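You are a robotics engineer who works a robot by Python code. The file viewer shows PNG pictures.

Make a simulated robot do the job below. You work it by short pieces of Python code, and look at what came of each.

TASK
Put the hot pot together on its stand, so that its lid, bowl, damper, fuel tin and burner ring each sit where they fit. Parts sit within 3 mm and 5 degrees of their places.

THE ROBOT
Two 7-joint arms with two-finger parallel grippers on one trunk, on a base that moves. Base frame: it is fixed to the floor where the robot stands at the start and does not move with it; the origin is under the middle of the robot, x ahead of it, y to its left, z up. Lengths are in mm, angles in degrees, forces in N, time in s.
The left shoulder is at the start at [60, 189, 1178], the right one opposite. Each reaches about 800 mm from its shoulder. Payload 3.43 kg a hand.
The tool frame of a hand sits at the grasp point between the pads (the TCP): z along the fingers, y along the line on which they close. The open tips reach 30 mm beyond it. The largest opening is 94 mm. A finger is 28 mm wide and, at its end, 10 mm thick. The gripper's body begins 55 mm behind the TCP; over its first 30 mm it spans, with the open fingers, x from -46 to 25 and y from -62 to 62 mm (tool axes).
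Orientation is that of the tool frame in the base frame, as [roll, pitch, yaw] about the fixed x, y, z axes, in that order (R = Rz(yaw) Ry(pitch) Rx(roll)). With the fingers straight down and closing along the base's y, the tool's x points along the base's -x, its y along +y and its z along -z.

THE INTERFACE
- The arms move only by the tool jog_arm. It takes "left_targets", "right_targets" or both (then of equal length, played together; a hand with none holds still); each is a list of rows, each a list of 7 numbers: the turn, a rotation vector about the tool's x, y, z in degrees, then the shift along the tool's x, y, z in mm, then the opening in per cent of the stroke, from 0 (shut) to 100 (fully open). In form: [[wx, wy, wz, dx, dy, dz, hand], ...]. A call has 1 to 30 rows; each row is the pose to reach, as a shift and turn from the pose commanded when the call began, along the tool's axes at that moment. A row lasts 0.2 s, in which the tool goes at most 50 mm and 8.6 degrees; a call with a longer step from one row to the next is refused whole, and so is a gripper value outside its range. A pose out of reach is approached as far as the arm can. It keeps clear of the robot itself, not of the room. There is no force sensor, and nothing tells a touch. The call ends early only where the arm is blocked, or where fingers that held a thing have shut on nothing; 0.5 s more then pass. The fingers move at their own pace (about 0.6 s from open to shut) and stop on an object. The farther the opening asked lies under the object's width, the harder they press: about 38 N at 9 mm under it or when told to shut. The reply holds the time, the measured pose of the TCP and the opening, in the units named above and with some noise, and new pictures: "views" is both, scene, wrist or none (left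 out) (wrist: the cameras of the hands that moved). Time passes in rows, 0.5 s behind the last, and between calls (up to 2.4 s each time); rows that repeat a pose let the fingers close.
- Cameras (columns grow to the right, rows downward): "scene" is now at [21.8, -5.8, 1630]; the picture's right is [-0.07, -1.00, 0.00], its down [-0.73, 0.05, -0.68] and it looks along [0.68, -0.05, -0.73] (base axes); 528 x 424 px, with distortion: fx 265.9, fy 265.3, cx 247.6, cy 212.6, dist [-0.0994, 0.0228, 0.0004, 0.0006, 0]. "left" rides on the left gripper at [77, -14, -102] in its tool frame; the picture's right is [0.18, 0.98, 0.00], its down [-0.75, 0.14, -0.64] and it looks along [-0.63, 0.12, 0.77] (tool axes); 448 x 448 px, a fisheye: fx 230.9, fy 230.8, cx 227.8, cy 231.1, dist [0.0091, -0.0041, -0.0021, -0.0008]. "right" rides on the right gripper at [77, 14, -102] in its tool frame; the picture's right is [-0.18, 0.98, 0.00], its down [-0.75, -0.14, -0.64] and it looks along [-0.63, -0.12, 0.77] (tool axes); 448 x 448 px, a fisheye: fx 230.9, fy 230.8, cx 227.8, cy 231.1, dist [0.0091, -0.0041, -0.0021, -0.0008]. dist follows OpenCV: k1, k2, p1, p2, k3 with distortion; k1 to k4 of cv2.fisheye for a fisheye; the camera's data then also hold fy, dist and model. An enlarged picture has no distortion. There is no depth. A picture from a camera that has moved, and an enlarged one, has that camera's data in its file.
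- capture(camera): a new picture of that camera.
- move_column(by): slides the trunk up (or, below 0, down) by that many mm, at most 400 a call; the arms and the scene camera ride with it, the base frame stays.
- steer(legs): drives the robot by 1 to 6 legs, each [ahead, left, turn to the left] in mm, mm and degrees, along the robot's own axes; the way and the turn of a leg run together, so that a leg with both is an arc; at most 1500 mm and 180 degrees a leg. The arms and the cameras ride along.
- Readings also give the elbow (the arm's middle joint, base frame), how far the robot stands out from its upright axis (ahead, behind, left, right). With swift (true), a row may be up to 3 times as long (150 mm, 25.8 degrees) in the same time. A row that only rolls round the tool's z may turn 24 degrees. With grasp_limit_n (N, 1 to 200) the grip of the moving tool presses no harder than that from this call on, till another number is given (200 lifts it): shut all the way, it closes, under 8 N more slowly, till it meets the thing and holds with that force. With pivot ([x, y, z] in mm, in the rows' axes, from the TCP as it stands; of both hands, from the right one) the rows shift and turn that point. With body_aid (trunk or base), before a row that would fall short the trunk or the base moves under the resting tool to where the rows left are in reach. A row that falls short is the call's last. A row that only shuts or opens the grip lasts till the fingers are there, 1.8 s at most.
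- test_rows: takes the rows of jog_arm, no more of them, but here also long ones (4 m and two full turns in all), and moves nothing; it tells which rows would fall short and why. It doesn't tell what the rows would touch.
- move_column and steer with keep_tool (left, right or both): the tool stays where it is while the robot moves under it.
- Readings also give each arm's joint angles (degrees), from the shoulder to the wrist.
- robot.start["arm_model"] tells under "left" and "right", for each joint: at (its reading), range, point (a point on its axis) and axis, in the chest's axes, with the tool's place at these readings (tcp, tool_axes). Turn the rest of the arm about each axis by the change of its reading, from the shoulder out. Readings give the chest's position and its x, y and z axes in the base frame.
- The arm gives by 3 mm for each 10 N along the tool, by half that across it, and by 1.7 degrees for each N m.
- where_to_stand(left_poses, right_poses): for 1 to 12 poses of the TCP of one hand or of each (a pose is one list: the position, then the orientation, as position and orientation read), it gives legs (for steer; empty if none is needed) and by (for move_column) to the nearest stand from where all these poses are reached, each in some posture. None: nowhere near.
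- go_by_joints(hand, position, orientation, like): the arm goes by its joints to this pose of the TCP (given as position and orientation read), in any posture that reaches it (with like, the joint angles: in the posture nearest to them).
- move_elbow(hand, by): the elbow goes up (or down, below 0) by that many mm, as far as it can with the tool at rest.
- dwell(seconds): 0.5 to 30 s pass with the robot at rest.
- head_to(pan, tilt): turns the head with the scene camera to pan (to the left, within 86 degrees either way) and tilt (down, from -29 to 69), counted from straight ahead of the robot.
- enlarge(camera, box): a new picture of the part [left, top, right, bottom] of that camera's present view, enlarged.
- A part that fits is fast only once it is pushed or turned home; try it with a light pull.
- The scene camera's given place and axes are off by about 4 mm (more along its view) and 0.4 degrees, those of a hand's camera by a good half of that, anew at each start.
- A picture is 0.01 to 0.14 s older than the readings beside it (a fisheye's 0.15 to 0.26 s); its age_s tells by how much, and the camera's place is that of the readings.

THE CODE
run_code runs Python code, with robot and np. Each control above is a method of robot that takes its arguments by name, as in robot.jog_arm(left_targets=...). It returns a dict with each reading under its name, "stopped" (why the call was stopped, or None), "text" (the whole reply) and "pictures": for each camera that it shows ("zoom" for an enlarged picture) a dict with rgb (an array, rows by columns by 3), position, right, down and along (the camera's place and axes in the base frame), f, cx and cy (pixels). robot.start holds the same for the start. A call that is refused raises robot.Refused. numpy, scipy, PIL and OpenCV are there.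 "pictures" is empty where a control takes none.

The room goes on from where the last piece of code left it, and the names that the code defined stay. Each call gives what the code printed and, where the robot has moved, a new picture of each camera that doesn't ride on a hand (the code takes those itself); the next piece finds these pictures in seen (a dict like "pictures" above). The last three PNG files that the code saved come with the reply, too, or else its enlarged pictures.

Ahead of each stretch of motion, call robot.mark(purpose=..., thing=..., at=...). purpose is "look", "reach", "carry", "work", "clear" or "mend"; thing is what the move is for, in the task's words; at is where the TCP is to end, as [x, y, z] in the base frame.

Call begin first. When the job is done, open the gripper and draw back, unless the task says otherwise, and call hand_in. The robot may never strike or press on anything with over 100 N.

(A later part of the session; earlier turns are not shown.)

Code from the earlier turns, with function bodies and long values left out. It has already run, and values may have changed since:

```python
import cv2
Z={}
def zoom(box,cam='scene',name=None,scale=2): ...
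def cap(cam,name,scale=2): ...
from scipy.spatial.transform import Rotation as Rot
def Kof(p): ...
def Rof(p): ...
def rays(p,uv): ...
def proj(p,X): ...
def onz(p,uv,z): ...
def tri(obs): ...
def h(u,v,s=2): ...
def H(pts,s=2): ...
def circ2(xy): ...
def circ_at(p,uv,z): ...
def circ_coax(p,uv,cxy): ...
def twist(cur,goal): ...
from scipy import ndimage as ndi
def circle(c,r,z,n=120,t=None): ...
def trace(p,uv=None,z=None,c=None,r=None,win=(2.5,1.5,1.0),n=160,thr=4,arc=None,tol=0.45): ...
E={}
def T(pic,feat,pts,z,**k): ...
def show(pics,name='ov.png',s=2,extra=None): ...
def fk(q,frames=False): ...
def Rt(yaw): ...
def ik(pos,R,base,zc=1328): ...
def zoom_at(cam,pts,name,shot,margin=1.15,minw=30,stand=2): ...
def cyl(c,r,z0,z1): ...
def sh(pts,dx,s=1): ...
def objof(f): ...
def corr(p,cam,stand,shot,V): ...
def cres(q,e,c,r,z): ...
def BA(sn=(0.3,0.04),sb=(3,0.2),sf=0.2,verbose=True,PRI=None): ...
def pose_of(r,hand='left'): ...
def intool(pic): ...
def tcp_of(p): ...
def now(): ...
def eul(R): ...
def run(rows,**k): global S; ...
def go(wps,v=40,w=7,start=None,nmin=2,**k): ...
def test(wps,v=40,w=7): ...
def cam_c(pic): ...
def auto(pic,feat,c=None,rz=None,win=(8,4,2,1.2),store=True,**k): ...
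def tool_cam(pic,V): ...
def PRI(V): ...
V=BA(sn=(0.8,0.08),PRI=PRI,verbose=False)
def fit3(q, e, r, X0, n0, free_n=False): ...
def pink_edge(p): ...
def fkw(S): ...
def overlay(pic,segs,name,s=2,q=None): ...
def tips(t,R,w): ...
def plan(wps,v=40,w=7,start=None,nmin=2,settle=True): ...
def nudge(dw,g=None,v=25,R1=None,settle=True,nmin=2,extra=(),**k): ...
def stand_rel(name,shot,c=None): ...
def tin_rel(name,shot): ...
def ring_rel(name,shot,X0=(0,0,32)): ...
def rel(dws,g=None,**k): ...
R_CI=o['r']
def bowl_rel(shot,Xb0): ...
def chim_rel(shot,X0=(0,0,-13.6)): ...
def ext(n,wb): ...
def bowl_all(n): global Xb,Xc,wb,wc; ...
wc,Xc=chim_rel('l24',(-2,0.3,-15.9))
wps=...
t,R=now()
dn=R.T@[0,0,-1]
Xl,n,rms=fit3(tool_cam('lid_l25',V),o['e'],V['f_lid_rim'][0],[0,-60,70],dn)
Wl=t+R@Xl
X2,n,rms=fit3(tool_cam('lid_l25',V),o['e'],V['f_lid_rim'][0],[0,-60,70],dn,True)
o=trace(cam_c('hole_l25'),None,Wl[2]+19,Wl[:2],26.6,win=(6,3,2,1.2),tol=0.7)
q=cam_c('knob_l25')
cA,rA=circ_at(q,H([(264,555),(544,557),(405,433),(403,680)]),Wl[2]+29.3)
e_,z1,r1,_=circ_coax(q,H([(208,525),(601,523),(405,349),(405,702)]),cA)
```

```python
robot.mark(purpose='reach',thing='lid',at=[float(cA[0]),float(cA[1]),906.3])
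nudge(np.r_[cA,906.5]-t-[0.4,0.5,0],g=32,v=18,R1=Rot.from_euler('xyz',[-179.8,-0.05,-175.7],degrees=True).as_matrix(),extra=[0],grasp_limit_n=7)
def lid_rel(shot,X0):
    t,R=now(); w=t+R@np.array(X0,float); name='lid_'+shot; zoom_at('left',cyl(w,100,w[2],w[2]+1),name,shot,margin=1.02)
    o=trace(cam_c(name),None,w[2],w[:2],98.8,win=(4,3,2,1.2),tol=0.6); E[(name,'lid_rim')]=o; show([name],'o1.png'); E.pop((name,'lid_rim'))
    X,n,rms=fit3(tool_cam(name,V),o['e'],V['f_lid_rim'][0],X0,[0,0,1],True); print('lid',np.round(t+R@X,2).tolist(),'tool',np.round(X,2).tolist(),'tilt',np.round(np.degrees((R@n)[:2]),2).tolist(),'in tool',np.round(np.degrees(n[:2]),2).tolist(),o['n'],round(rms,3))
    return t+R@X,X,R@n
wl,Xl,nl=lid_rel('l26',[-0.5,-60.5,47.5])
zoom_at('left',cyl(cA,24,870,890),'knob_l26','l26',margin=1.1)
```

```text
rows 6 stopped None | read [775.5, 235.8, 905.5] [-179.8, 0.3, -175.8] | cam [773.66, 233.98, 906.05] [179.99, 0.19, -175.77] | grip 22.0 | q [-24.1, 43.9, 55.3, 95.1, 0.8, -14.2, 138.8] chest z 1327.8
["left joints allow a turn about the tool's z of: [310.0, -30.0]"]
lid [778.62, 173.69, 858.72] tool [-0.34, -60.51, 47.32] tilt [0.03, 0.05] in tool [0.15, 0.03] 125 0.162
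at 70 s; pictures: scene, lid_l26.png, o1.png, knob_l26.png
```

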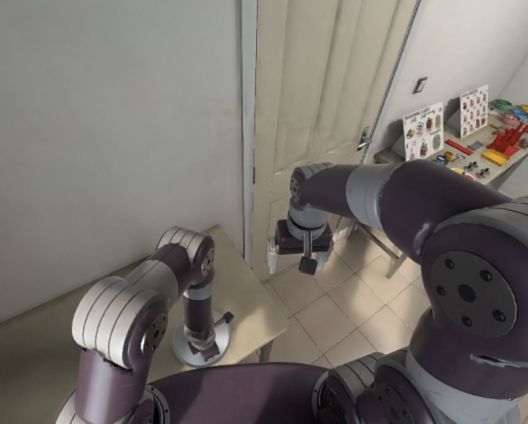

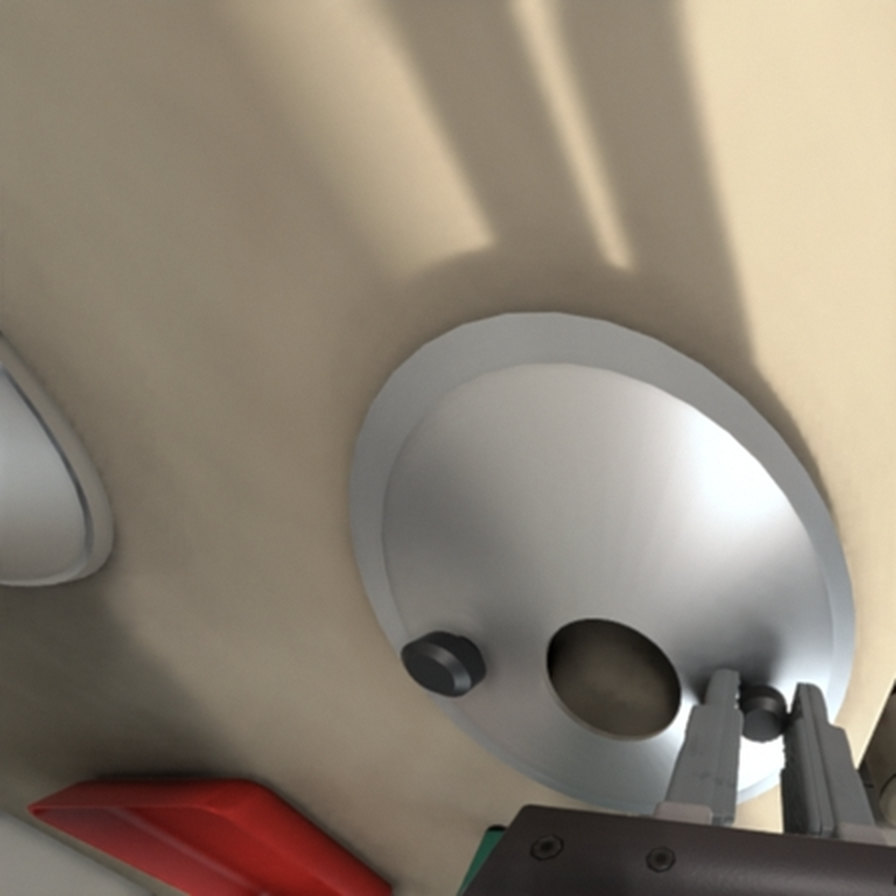

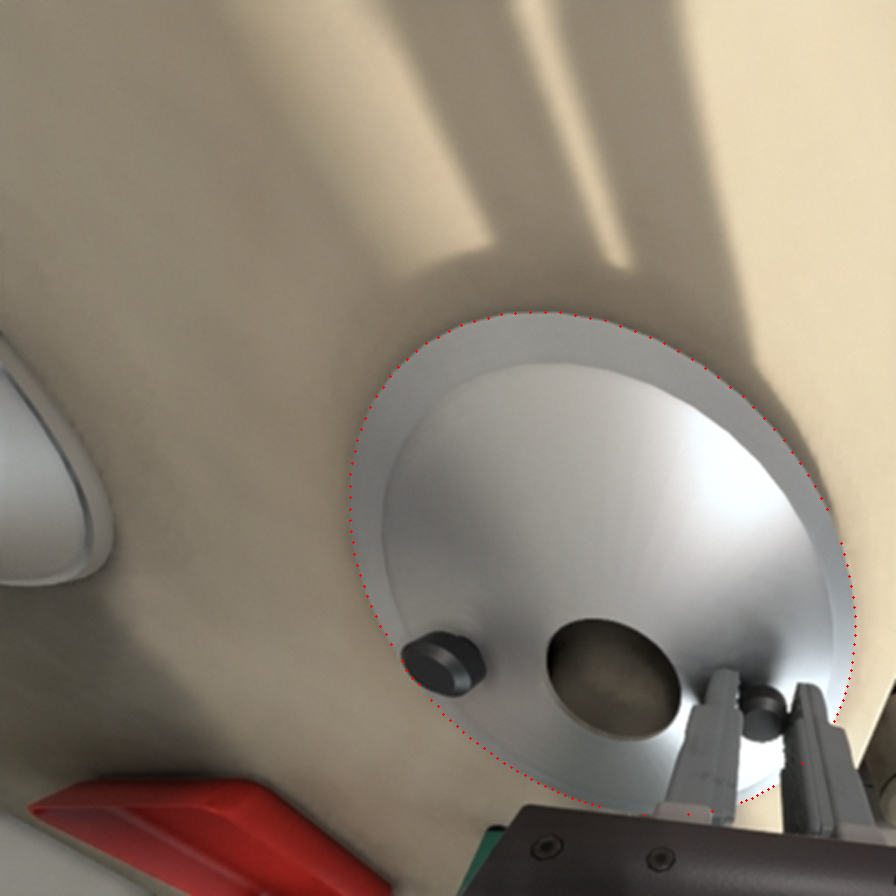

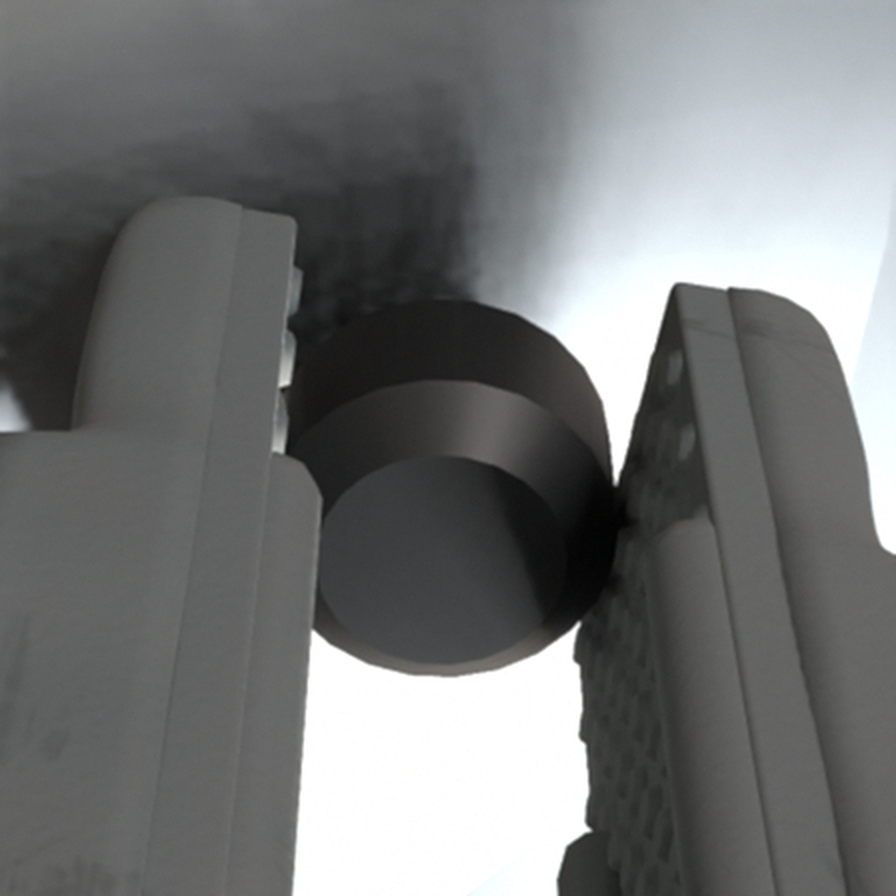

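```python
robot.mark(purpose='carry',thing='lid',at=[747,-12,1046])
rel([(0,0,0.3),(0,0,3),(0,0,12),(0,0,24),(0,0,32),(0,0,35)],grasp_limit_n=36)
wl,Xl,nl=lid_rel('l27',Xl)
t,R=now()
def lid_tcp(c,z,yaw): return np.r_[c,z]-Rt(yaw)@Xl
ch=np.array([737.2,-71.8]); YL=170
wps=[([t[0],t[1]-3,1040],182,0),([770,200,1125],178,0),([760,110,1155],174,0),(lid_tcp(ch+[1,8],1106,YL),YL,0),(lid_tcp(ch,1085,YL),YL,0),(lid_tcp(ch,1070,YL),YL,0)]
pts=test(wps,v=35); print(pts)
```

```text
rows 6 stopped None | read [775.5, 235.2, 942.2] [-179.9, 0.2, -175.8] | cam [777.33, 234.81, 942.66] [179.97, 0.04, -175.82] | grip 21.1 | q [-23.9, 36.1, 54.5, 101.8, 0.3, -12.4, 139.0] chest z 1327.9
["left joints allow a turn about the tool's z of: [310.0, -30.0]"]
lid [782.06, 174.4, 895.33] tool [-0.28, -60.61, 47.31] tilt [-0.12, 0.16] in tool [0.15, 0.14] 124 0.26
17 every row is in reach
[[ 777.3  234.7  956. ]
 [ 777.3  234.3  982.5]
 [ 777.3  233.1 1015.7]
 [ 777.2  230.9 1048.9]
 [ 775.3  223.4 1081.1]
 [ 772.1  210.3 1111.4]
 [ 768.1  187.  1134.1]
 [ 764.7  156.6 1146.9]
 [ 761.5  124.4 1154.1]
 [ 758.1   91.4 1155. ]
 [ 754.8   58.3 1154.8]
 [ 751.5   25.2 1154.4]
 [ 748.4   -4.5 1153.2]
 [ 747.5  -12.  1133.6]
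 [ 747.4  -12.1 1122. ]
 [ 747.4  -12.1 1118. ]
 [ 747.4  -12.1 1117.3]]
at 72 s; pictures: scene, lid_l27.png, o1.png
```

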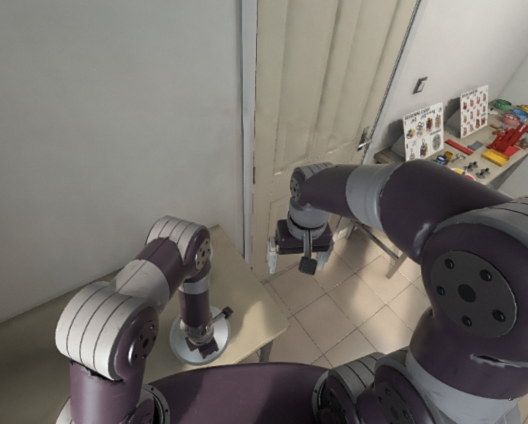

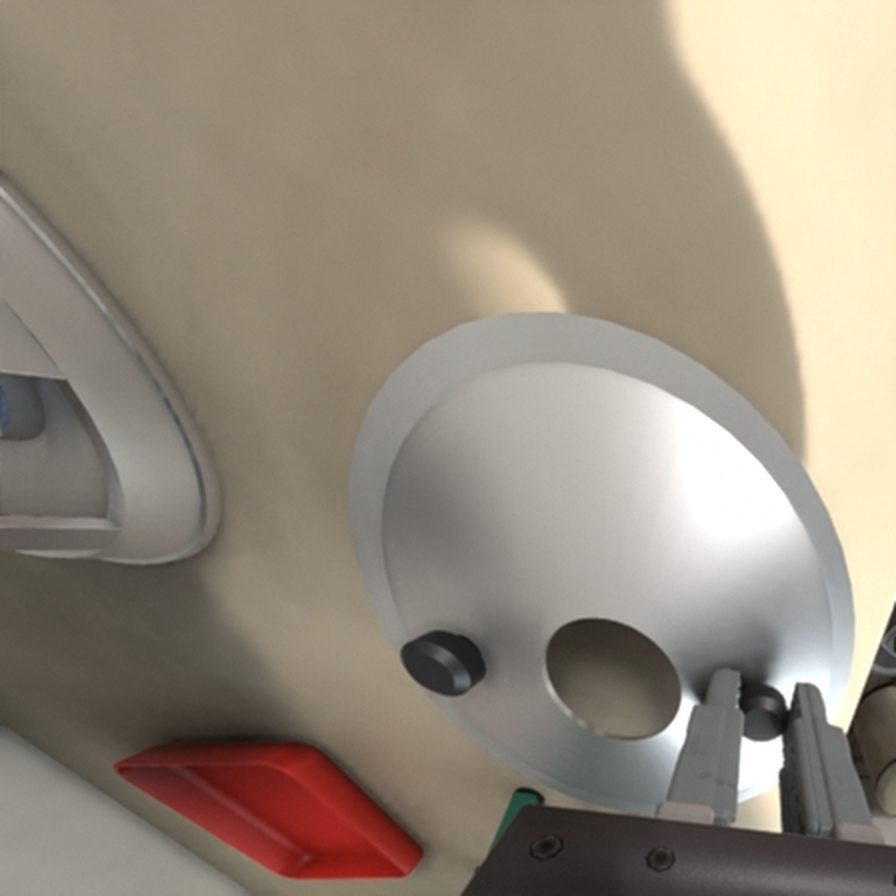

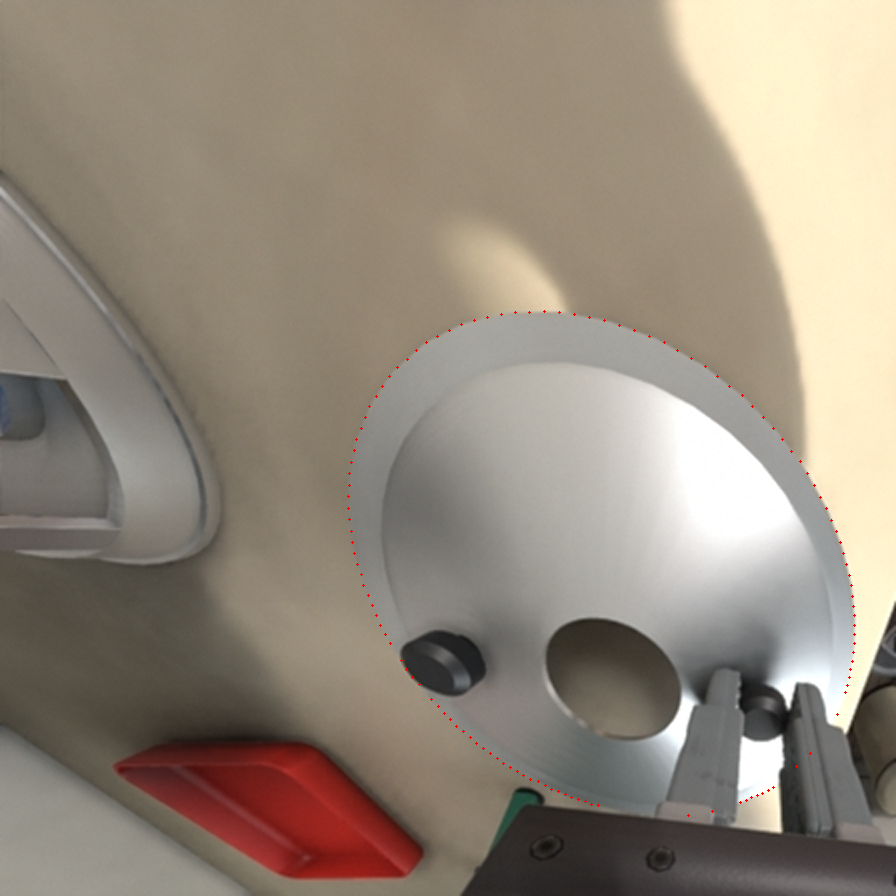

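```python
go(wps,v=35)
wl,Xl,nl=lid_rel('l28',Xl)
zoom_at('left',cyl(ch,32,1075,1092),'hole_l28','l28',margin=1.05)
zoom_at('scene',np.r_[cyl(ch,100,996,997),cyl(ch,100,1070,1071)],'pot_s28','s28',margin=1.05)
```

```text
rows 17 stopped None | read [747.3, -11.1, 1117.2] [-180.0, -0.1, 169.7] | cam [746.09, -11.81, 1116.03] [179.98, -0.13, 169.83] | grip 21.1 | q [-3.9, 39.3, 17.0, 84.9, 0.1, 38.7, 104.9] chest z 1329.6
["left joints allow a turn about the tool's z of: [270.0, -60.0]"]
lid [735.52, -71.33, 1068.64] tool [-0.22, -60.47, 47.36] tilt [-0.3, 0.34] in tool [0.23, 0.26] 97 0.211
at 76 s; pictures: scene, o1.png, hole_l28.png, pot_s28.png
```

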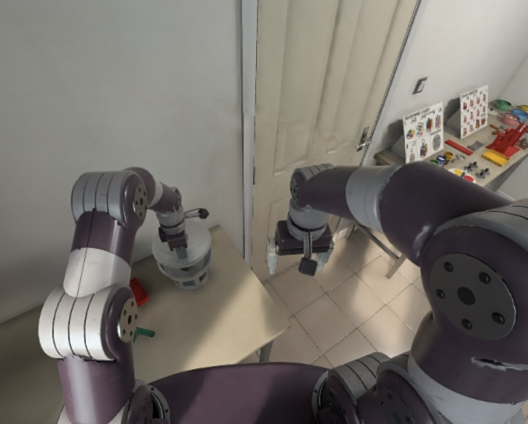

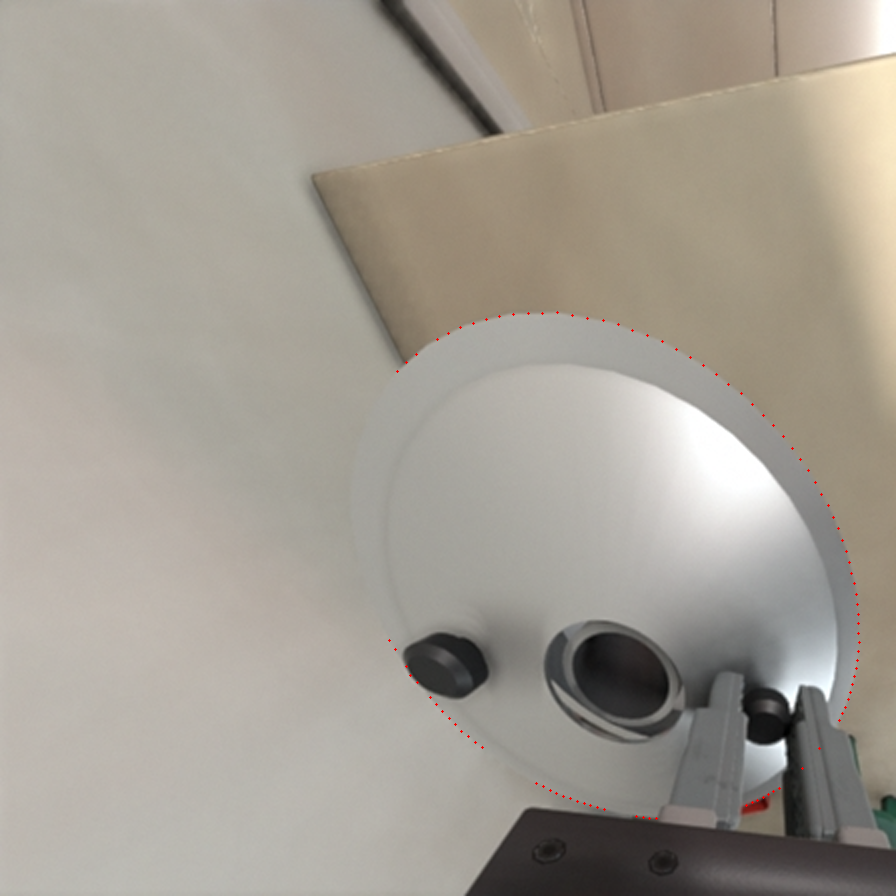

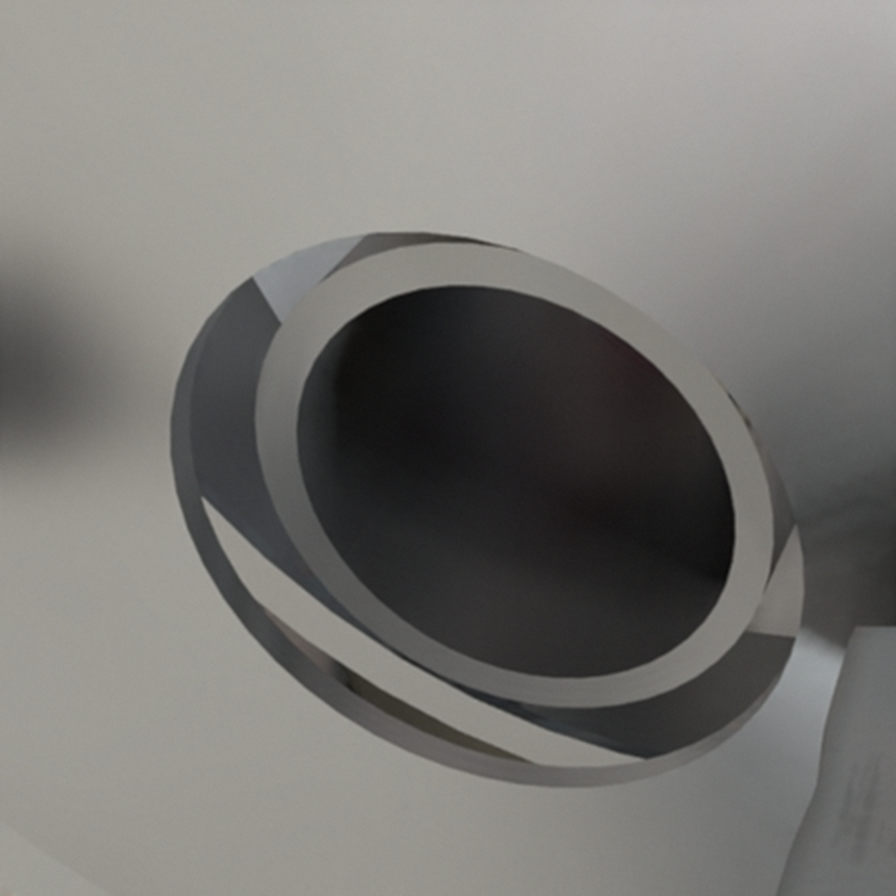

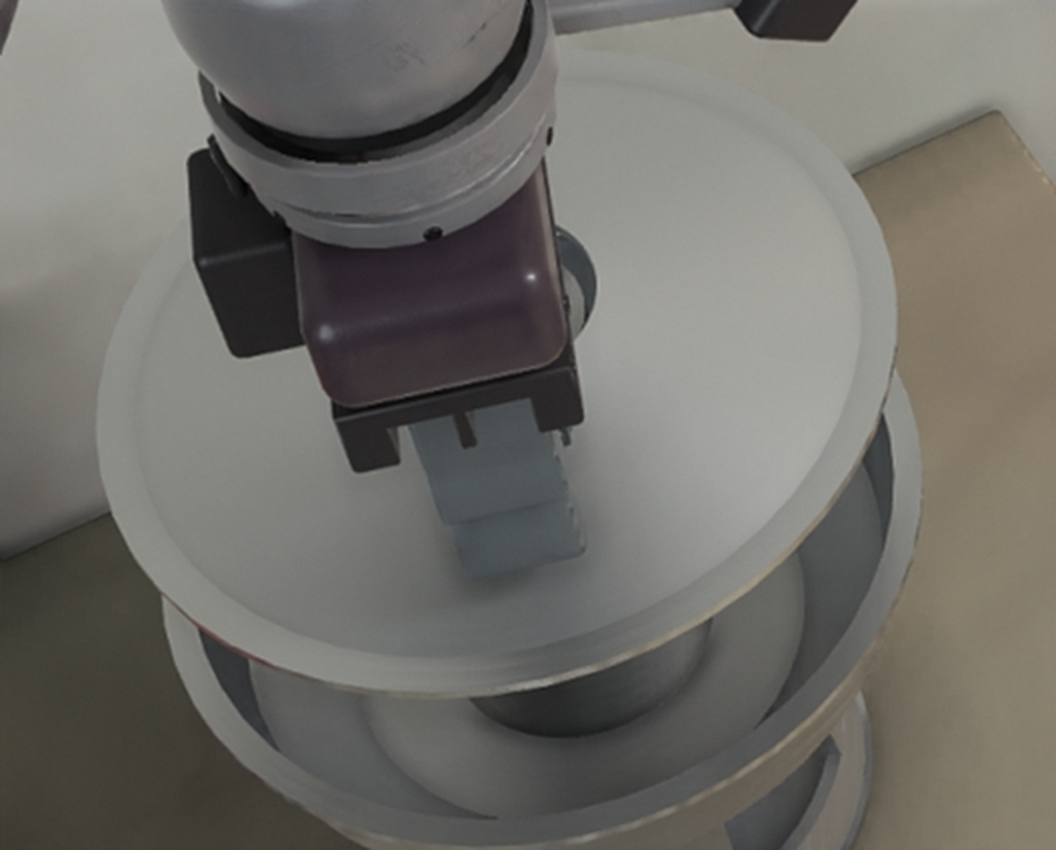

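```python
t,R=now(); dn=R.T@[0,0,-1]
o=trace(cam_c('hole_l28'),H([(297,425),(735,535),(465,285),(575,678)]),1078,tol=0.7)
X,n,rms=fit3(tool_cam('hole_l28',V),o['e'],R_CI,[0,-60,38],dn); wc=t+R@X; print('chim',wc,o['n'],rms,'chim-lid',wc-wl)
print('hole',circ_coax(cam_c('hole_l28'),H([(170,435),(804,590),(405,232),(575,787)]),wl[:2]))
```

```text
chim [ 736.9  -72.8 1077.1] 160 0.016989172025794815 chim-lid [ 1.4 -1.4  8.5]
hole (np.float64(0.32975185714656174), np.float64(1088.25), np.float64(26.862026381945658), array([735.7, -71.1]))
at 76 s; pictures: none, as the robot has not moved
```

```python
rel([(0.7,-1.0,-2),(0.9,-1.3,-7),(0.9,-1.3,-16),(0.9,-1.3,-28),(0.9,-1.3,-40),(0.9,-1.3,-50),(0.9,-1.3,-57),(0.9,-1.3,-60),(0.9,-1.3,-60.5)])
def lid_all(n):
    global wl,Xl,nl,wc,Xc
    wl,Xl,nl=lid_rel('l%d'%n,Xl); t,R=now()
    name='chim_l%d'%n; zoom_at('left',cyl(wc,29,wc[2],wc[2]+1),name,'l%d'%n,margin=1.1)
    g=cv2.GaussianBlur(cv2.cvtColor(Z[name]['rgb'],cv2.COLOR_RGB2GRAY),(0,0),1); u,v=proj(cam_c(name),[wc])[0].astype(int)
    th=cv2.threshold(g,0,255,cv2.THRESH_OTSU)[0]; lab,_=ndi.label(g<th*0.8); m=ndi.binary_fill_holes(lab==lab[v,u])
    cn=max(cv2.findContours(m.astype(np.uint8),cv2.RETR_EXTERNAL,cv2.CHAIN_APPROX_NONE)[0],key=len)[:,0,:].astype(float)
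    o=trace(cam_c(name),cn[::10],wc[2],win=(4,2,1.2),tol=0.7); E[(name,'x')]=o; show([name],'o2.png'); E.pop((name,'x'))
    Xc,n_,rms=fit3(tool_cam(name,V),o['e'],R_CI,(wc-t)@R,R.T@[0,0,-1]); wc=t+R@Xc; print('chim',wc,o['n'],round(rms,3),'chim-lid',wc-wl)
lid_all(29)
```

```text
rows 9 stopped None | read [746.8, -13.0, 1056.9] [-179.9, -0.1, 169.7] | cam [747.22, -12.13, 1056.07] [179.93, -0.18, 169.82] | grip 21.1 | q [-3.7, 46.5, 19.4, 81.4, 0.2, 32.5, 104.7] chest z 1329.6
["left joints allow a turn about the tool's z of: [270.0, -60.0]"]
lid [736.5, -71.59, 1008.54] tool [-0.12, -60.48, 47.47] tilt [-0.12, 0.21] in tool [-0.03, 0.11] 88 0.254
chim [ 727.4  -54.4 1105.7] 6 0.038 chim-lid [-9.1 17.2 97.1]
at 78 s; pictures: scene, o1.png, chim_l29.png, o2.png
```

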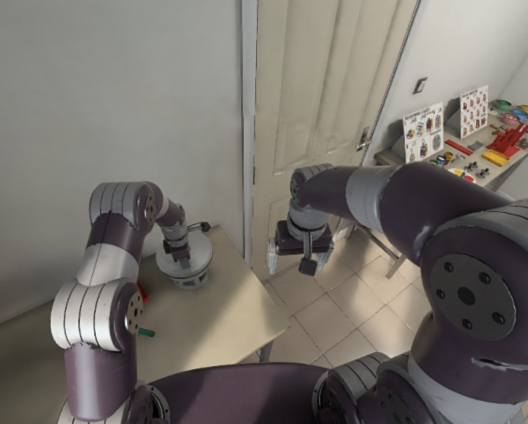

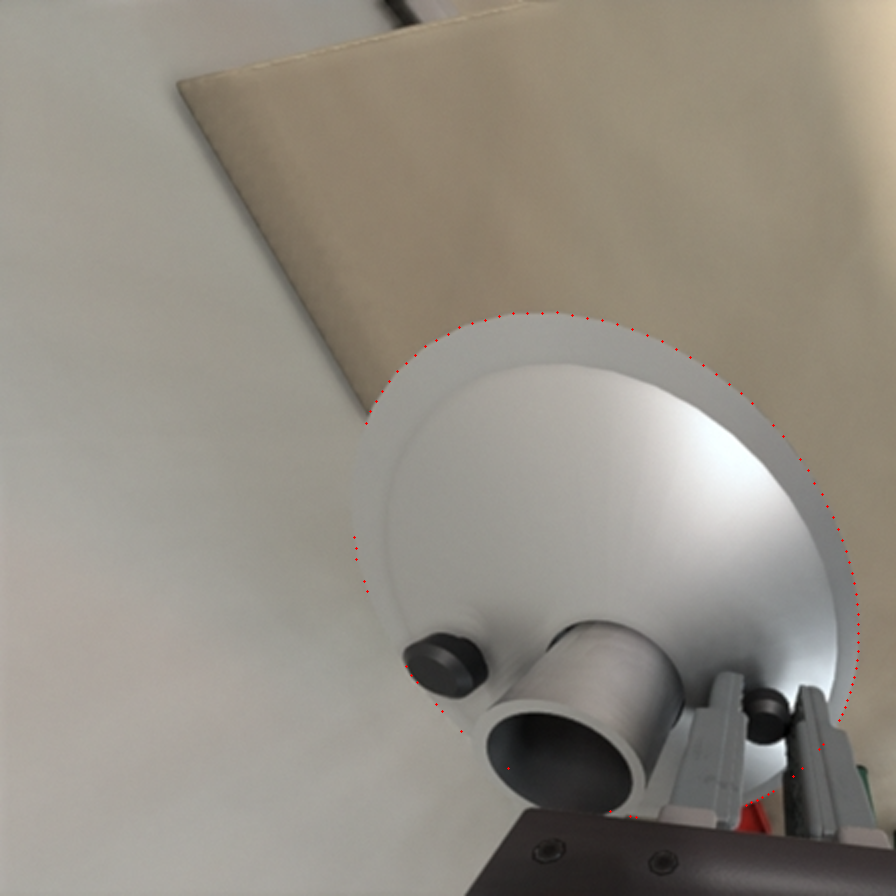

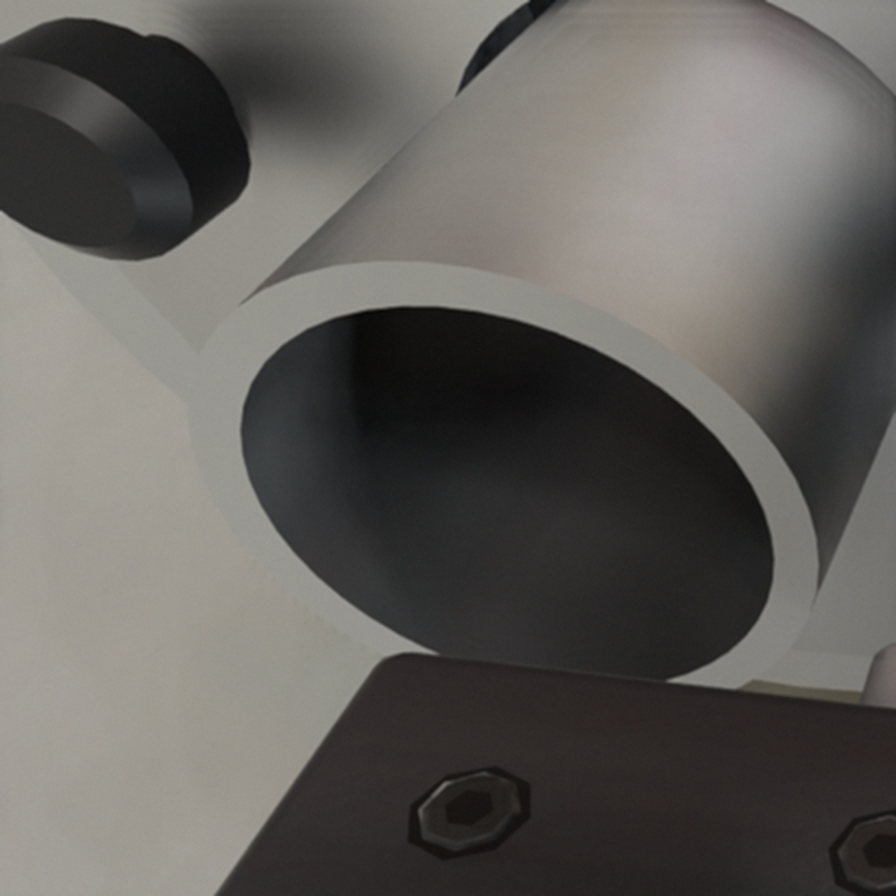

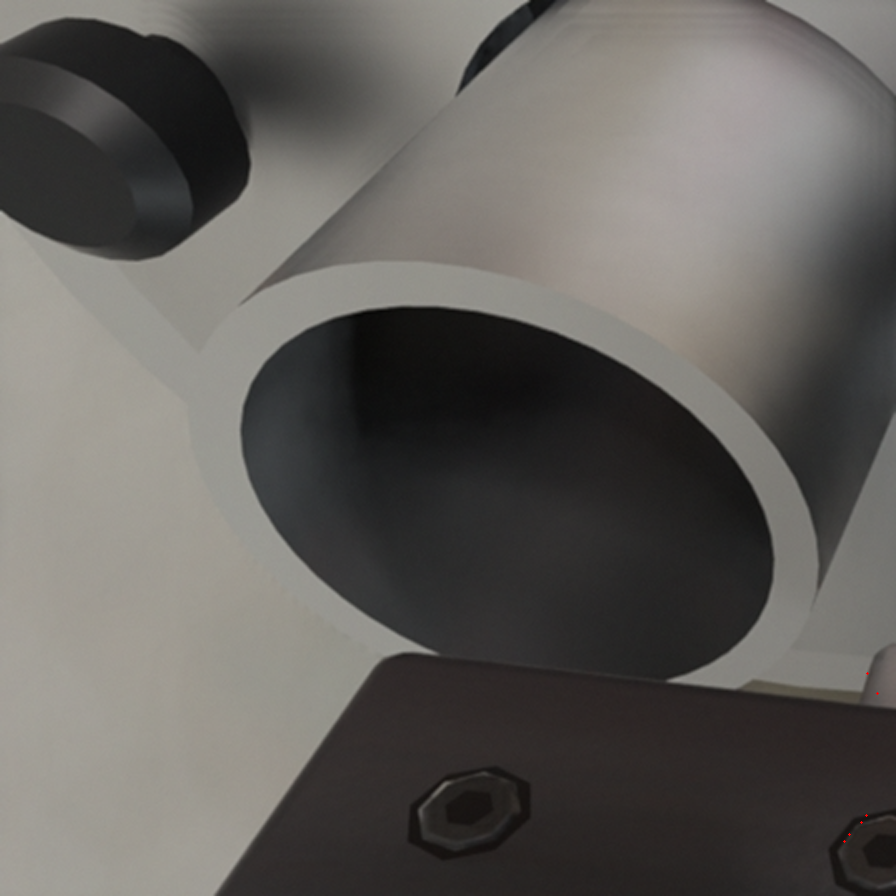

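```python
def chim_fit(name,pts):
    global wc,Xc
    t,R=now(); o=trace(cam_c(name),H(pts),1077,tol=0.7)
    Xc,n_,rms=fit3(tool_cam(name,V),o['e'],R_CI,(np.r_[ch,1077]-t)@R,R.T@[0,0,-1]); wc=t+R@Xc; print('chim',wc,o['n'],round(rms,3)); return wc
print(chim_fit('chim_l29',[(240,425),(774,565),(420,306),(440,652),(700,668)])-wl)
```

```text
chim [ 737.1  -71.6 1077.5] 136 0.027
[ 0.6  0.  69. ]
at 78 s; pictures: none, as the robot has not moved
```

```python
rel([(0.3,0,-1.5),(0.4,0,-4.5),(0.4,0,-8),(0.4,0,-11),(0.4,0,-12.5),(0.4,0,-13)])
def lid_all(n):
    global wl,Xl,nl,wc,Xc
    wl,Xl,nl=lid_rel('l%d'%n,Xl); t,R=now()
    name='chim_l%d'%n; zoom_at('left',cyl(wc,29,wc[2],wc[2]+1),name,'l%d'%n,margin=1.1)
    o=trace(cam_c(name),None,wc[2],wc[:2],R_CI,win=(9,5,3,2,1.2),tol=0.7); E[(name,'x')]=o; show([name],'o2.png'); E.pop((name,'x'))
    Xc,n_,rms=fit3(tool_cam(name,V),o['e'],R_CI,(wc-t)@R,R.T@[0,0,-1]); w=t+R@Xc; print('chim',w,o['n'],round(rms,3),'chim-lid',w-wl)
    if o['n']>80: wc=w
lid_all(30)
zoom_at('right',np.r_[cyl(ch,100,996,997),cyl(ch,25,1070,1078)],'pot_r30','r30',margin=1.05)
```

```text
rows 6 stopped None | read [746.7, -12.9, 1046.2] [-179.9, 0.0, 169.7] | cam [748.1, -13.66, 1046.51] [-179.9, -0.05, 169.74] | grip 21.1 | q [-3.7, 48.1, 19.7, 80.4, 0.0, 31.5, 104.8] chest z 1329.6
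["left joints allow a turn about the tool's z of: [270.0, -60.0]"]
lid [737.68, -73.27, 999.31] tool [-0.41, -60.43, 47.3] tilt [-0.13, 0.13] in tool [0.1, 0.2] 80 0.247
chim [ 737.8  -72.9 1078.1] 114 0.032 chim-lid [ 0.1  0.4 78.8]
at 79 s; pictures: scene, chim_l30.png, o2.png, pot_r30.png
```

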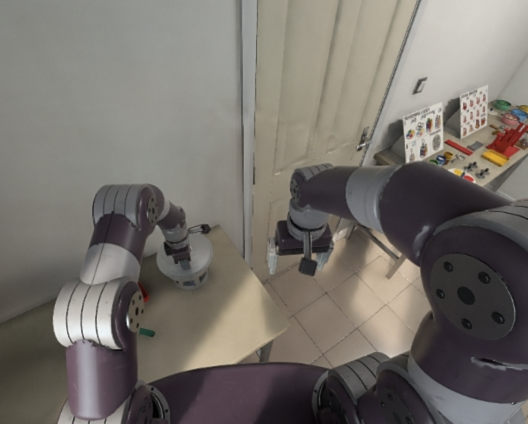

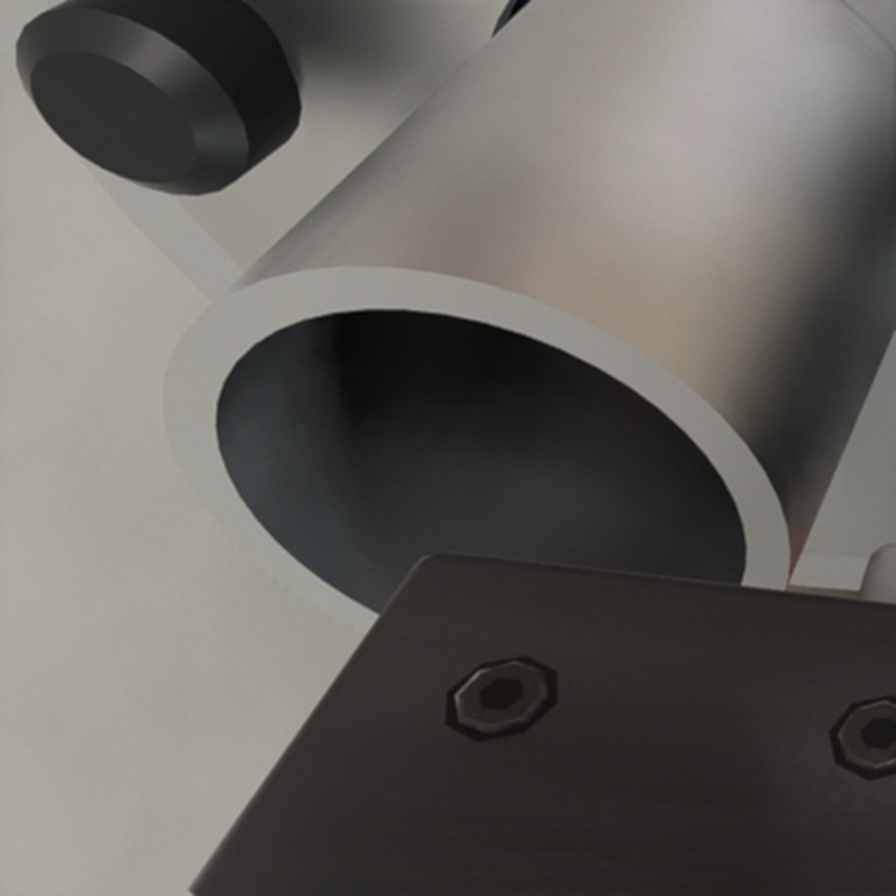

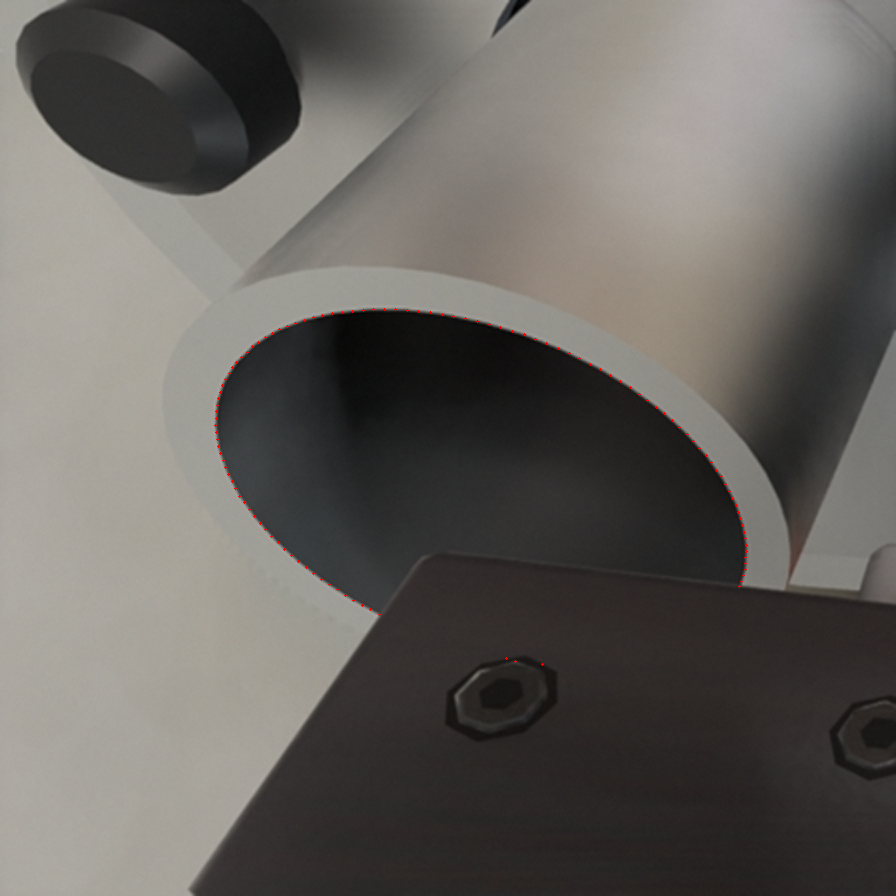

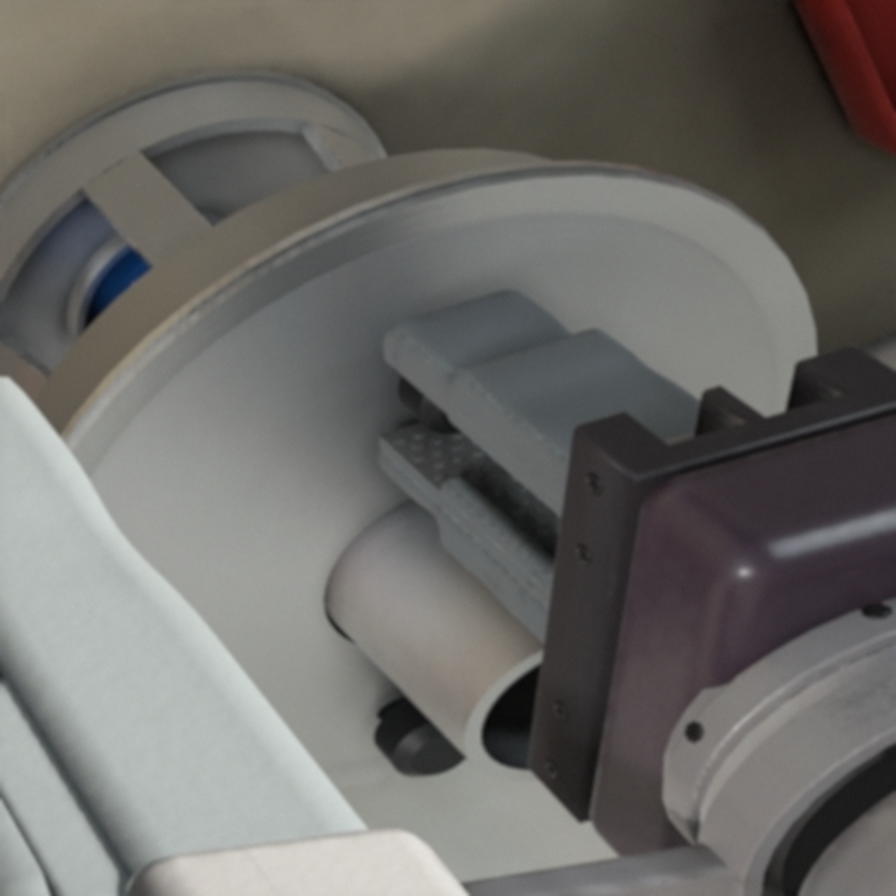

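```python
robot.mark(purpose='clear',thing='lid',at=[750,0,1110])
run([[0,0,0,0,0,-2.8,0],[0,0,0,0,0,-2.8,32]])
lid_all(31)
kd,e=tri([(cam_c('damper1'),h(446,532)),(cam_c('damper_l4'),h(603,560)),(cam_c('bowl0'),h(143,711)),(cam_c('bowl_l2'),h(296,147))]); print(kd,e,V['c_damper'],V['f_damper_rim'])
t,R=now()
wps=[([t[0],t[1]+0.5,1072],170,32),([762,30,1095],170,33),([850,160,1040],170,38),([960,245,975],170,40),([kd[0]-20,kd[1]-1,960],170,40),([kd[0],kd[1],kd[2]+42],170,40)]
pts=test(wps,v=42); print(pts,np.linalg.norm(pts[:,:2]-V['c_press'],axis=1).min())
```

```text
rows 2 stopped None | read [746.7, -13.1, 1046.1] [-179.9, 0.0, 169.7] | cam [748.04, -13.97, 1046.44] [-179.96, -0.04, 169.74] | grip 30.1 | q [-3.7, 47.9, 19.7, 80.6, 0.0, 31.5, 104.9] chest z 1329.5
["left joints allow a turn about the tool's z of: [270.0, -60.0]"]
lid [737.62, -73.21, 999.31] tool [-0.33, -60.12, 47.17] tilt [0.04, 0.15] in tool [-0.05, 0.19] 78 0.263
chim [ 737.8  -72.9 1078. ] 111 0.027 chim-lid [ 0.2  0.3 78.7]
[1076.5  266.6  888.9] [0.6, 0.7, 1.5, 0.5] [1073.8  266. ] [ 29.5 865.5]
17 every row is in reach
[[ 748.   -13.8 1062.7]
 [ 752.6    2.3 1087.2]
 [ 766.1   39.4 1094.5]
 [ 784.7   74.4 1085.9]
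 [ 805.6  106.1 1071.4]
 [ 828.3  135.4 1054.6]
 [ 853.   163.2 1038.1]
 [ 878.6  189.3 1020.3]
 [ 905.5  213.2 1001.3]
 [ 935.8  233.9  983.9]
 [ 971.7  248.8  972.6]
 [1010.9  258.6  968.3]
 [1046.6  264.7  963.2]
 [1067.4  266.3  948.6]
 [1074.1  266.6  936. ]
 [1076.1  266.6  931.6]
 [1076.5  266.6  930.9]] 151.899458170297
at 80 s; pictures: scene, o1.png, chim_l31.png, o2.png
```

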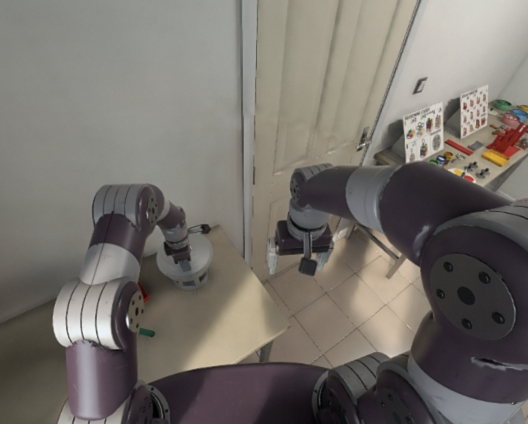

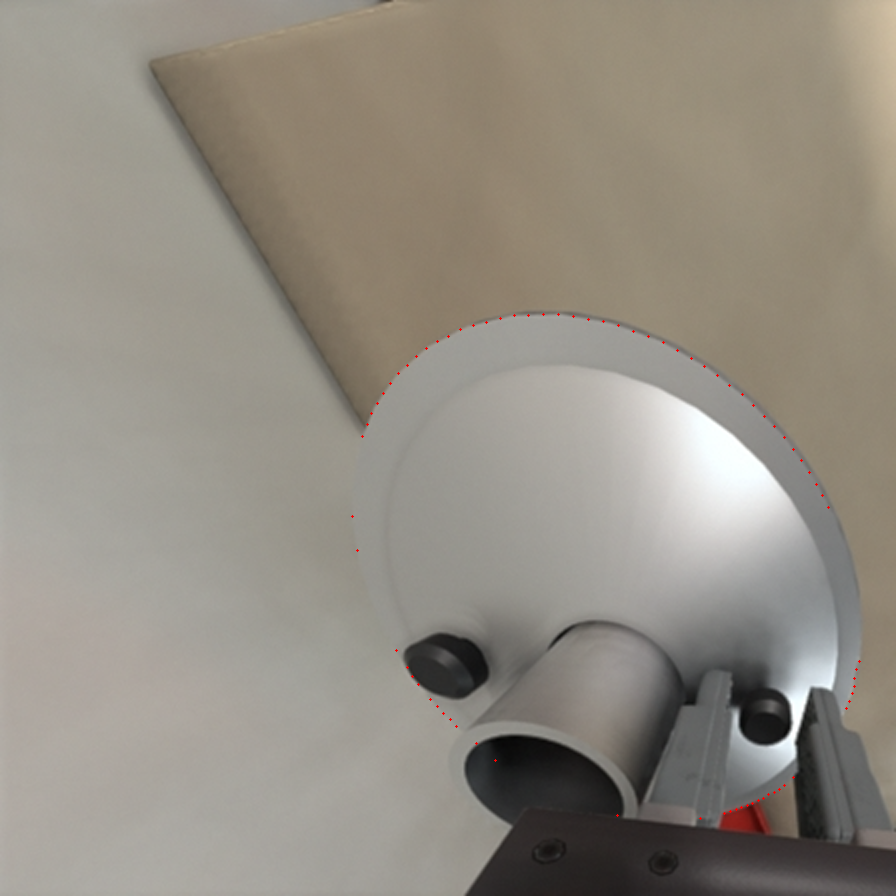

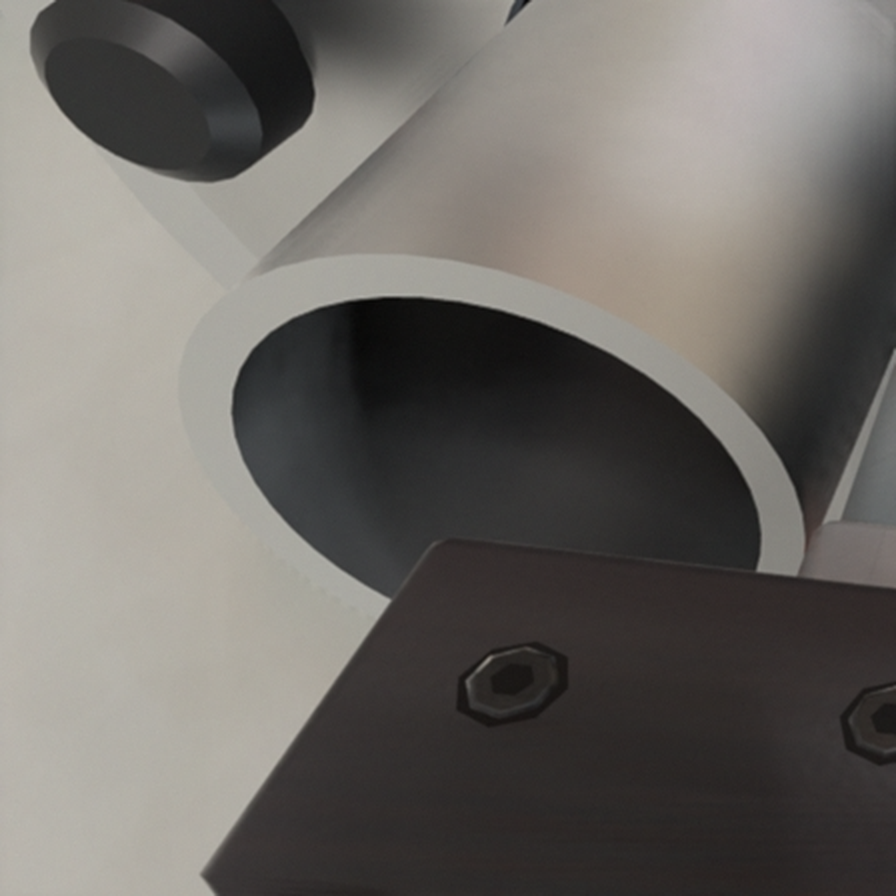

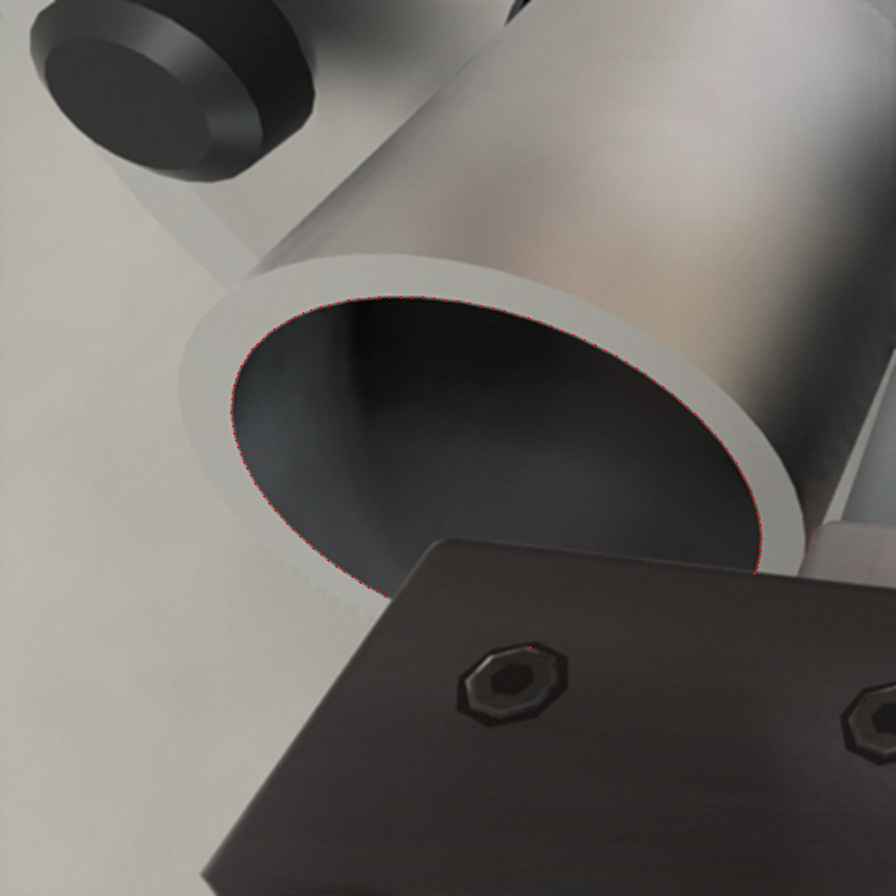

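```python
wps[0]=([t[0],t[1]+0.5,1085],170,32); wps[1]=([762,35,1105],170,33)
robot.mark(purpose='reach',thing='damper',at=[float(kd[0]),float(kd[1]),904])
test(wps,v=42); go(wps,v=42)
zoom_at('left',cyl(kd,33,860,890),'damper_l32','l32',margin=1.1)
zoom_at('scene',np.r_[cyl(ch,75,850,860),cyl(ch,100,996,997),cyl(ch,25,1078,1079)],'pot_s32','s32',margin=1.05)
```

```text
17 every row is in reach
rows 17 stopped None | read [1074.0, 269.4, 929.9] [-180.0, 0.0, 170.1] | cam [1074.54, 267.94, 929.09] [179.98, -0.16, 170.15] | grip 36.2 | q [68.1, 40.4, 55.8, 106.4, -0.3, -22.6, 33.6] chest z 1329.2
["left joints allow a turn about the tool's z of: [200.0, -130.0]"]
at 84 s; pictures: scene, damper_l32.png, pot_s32.png
```

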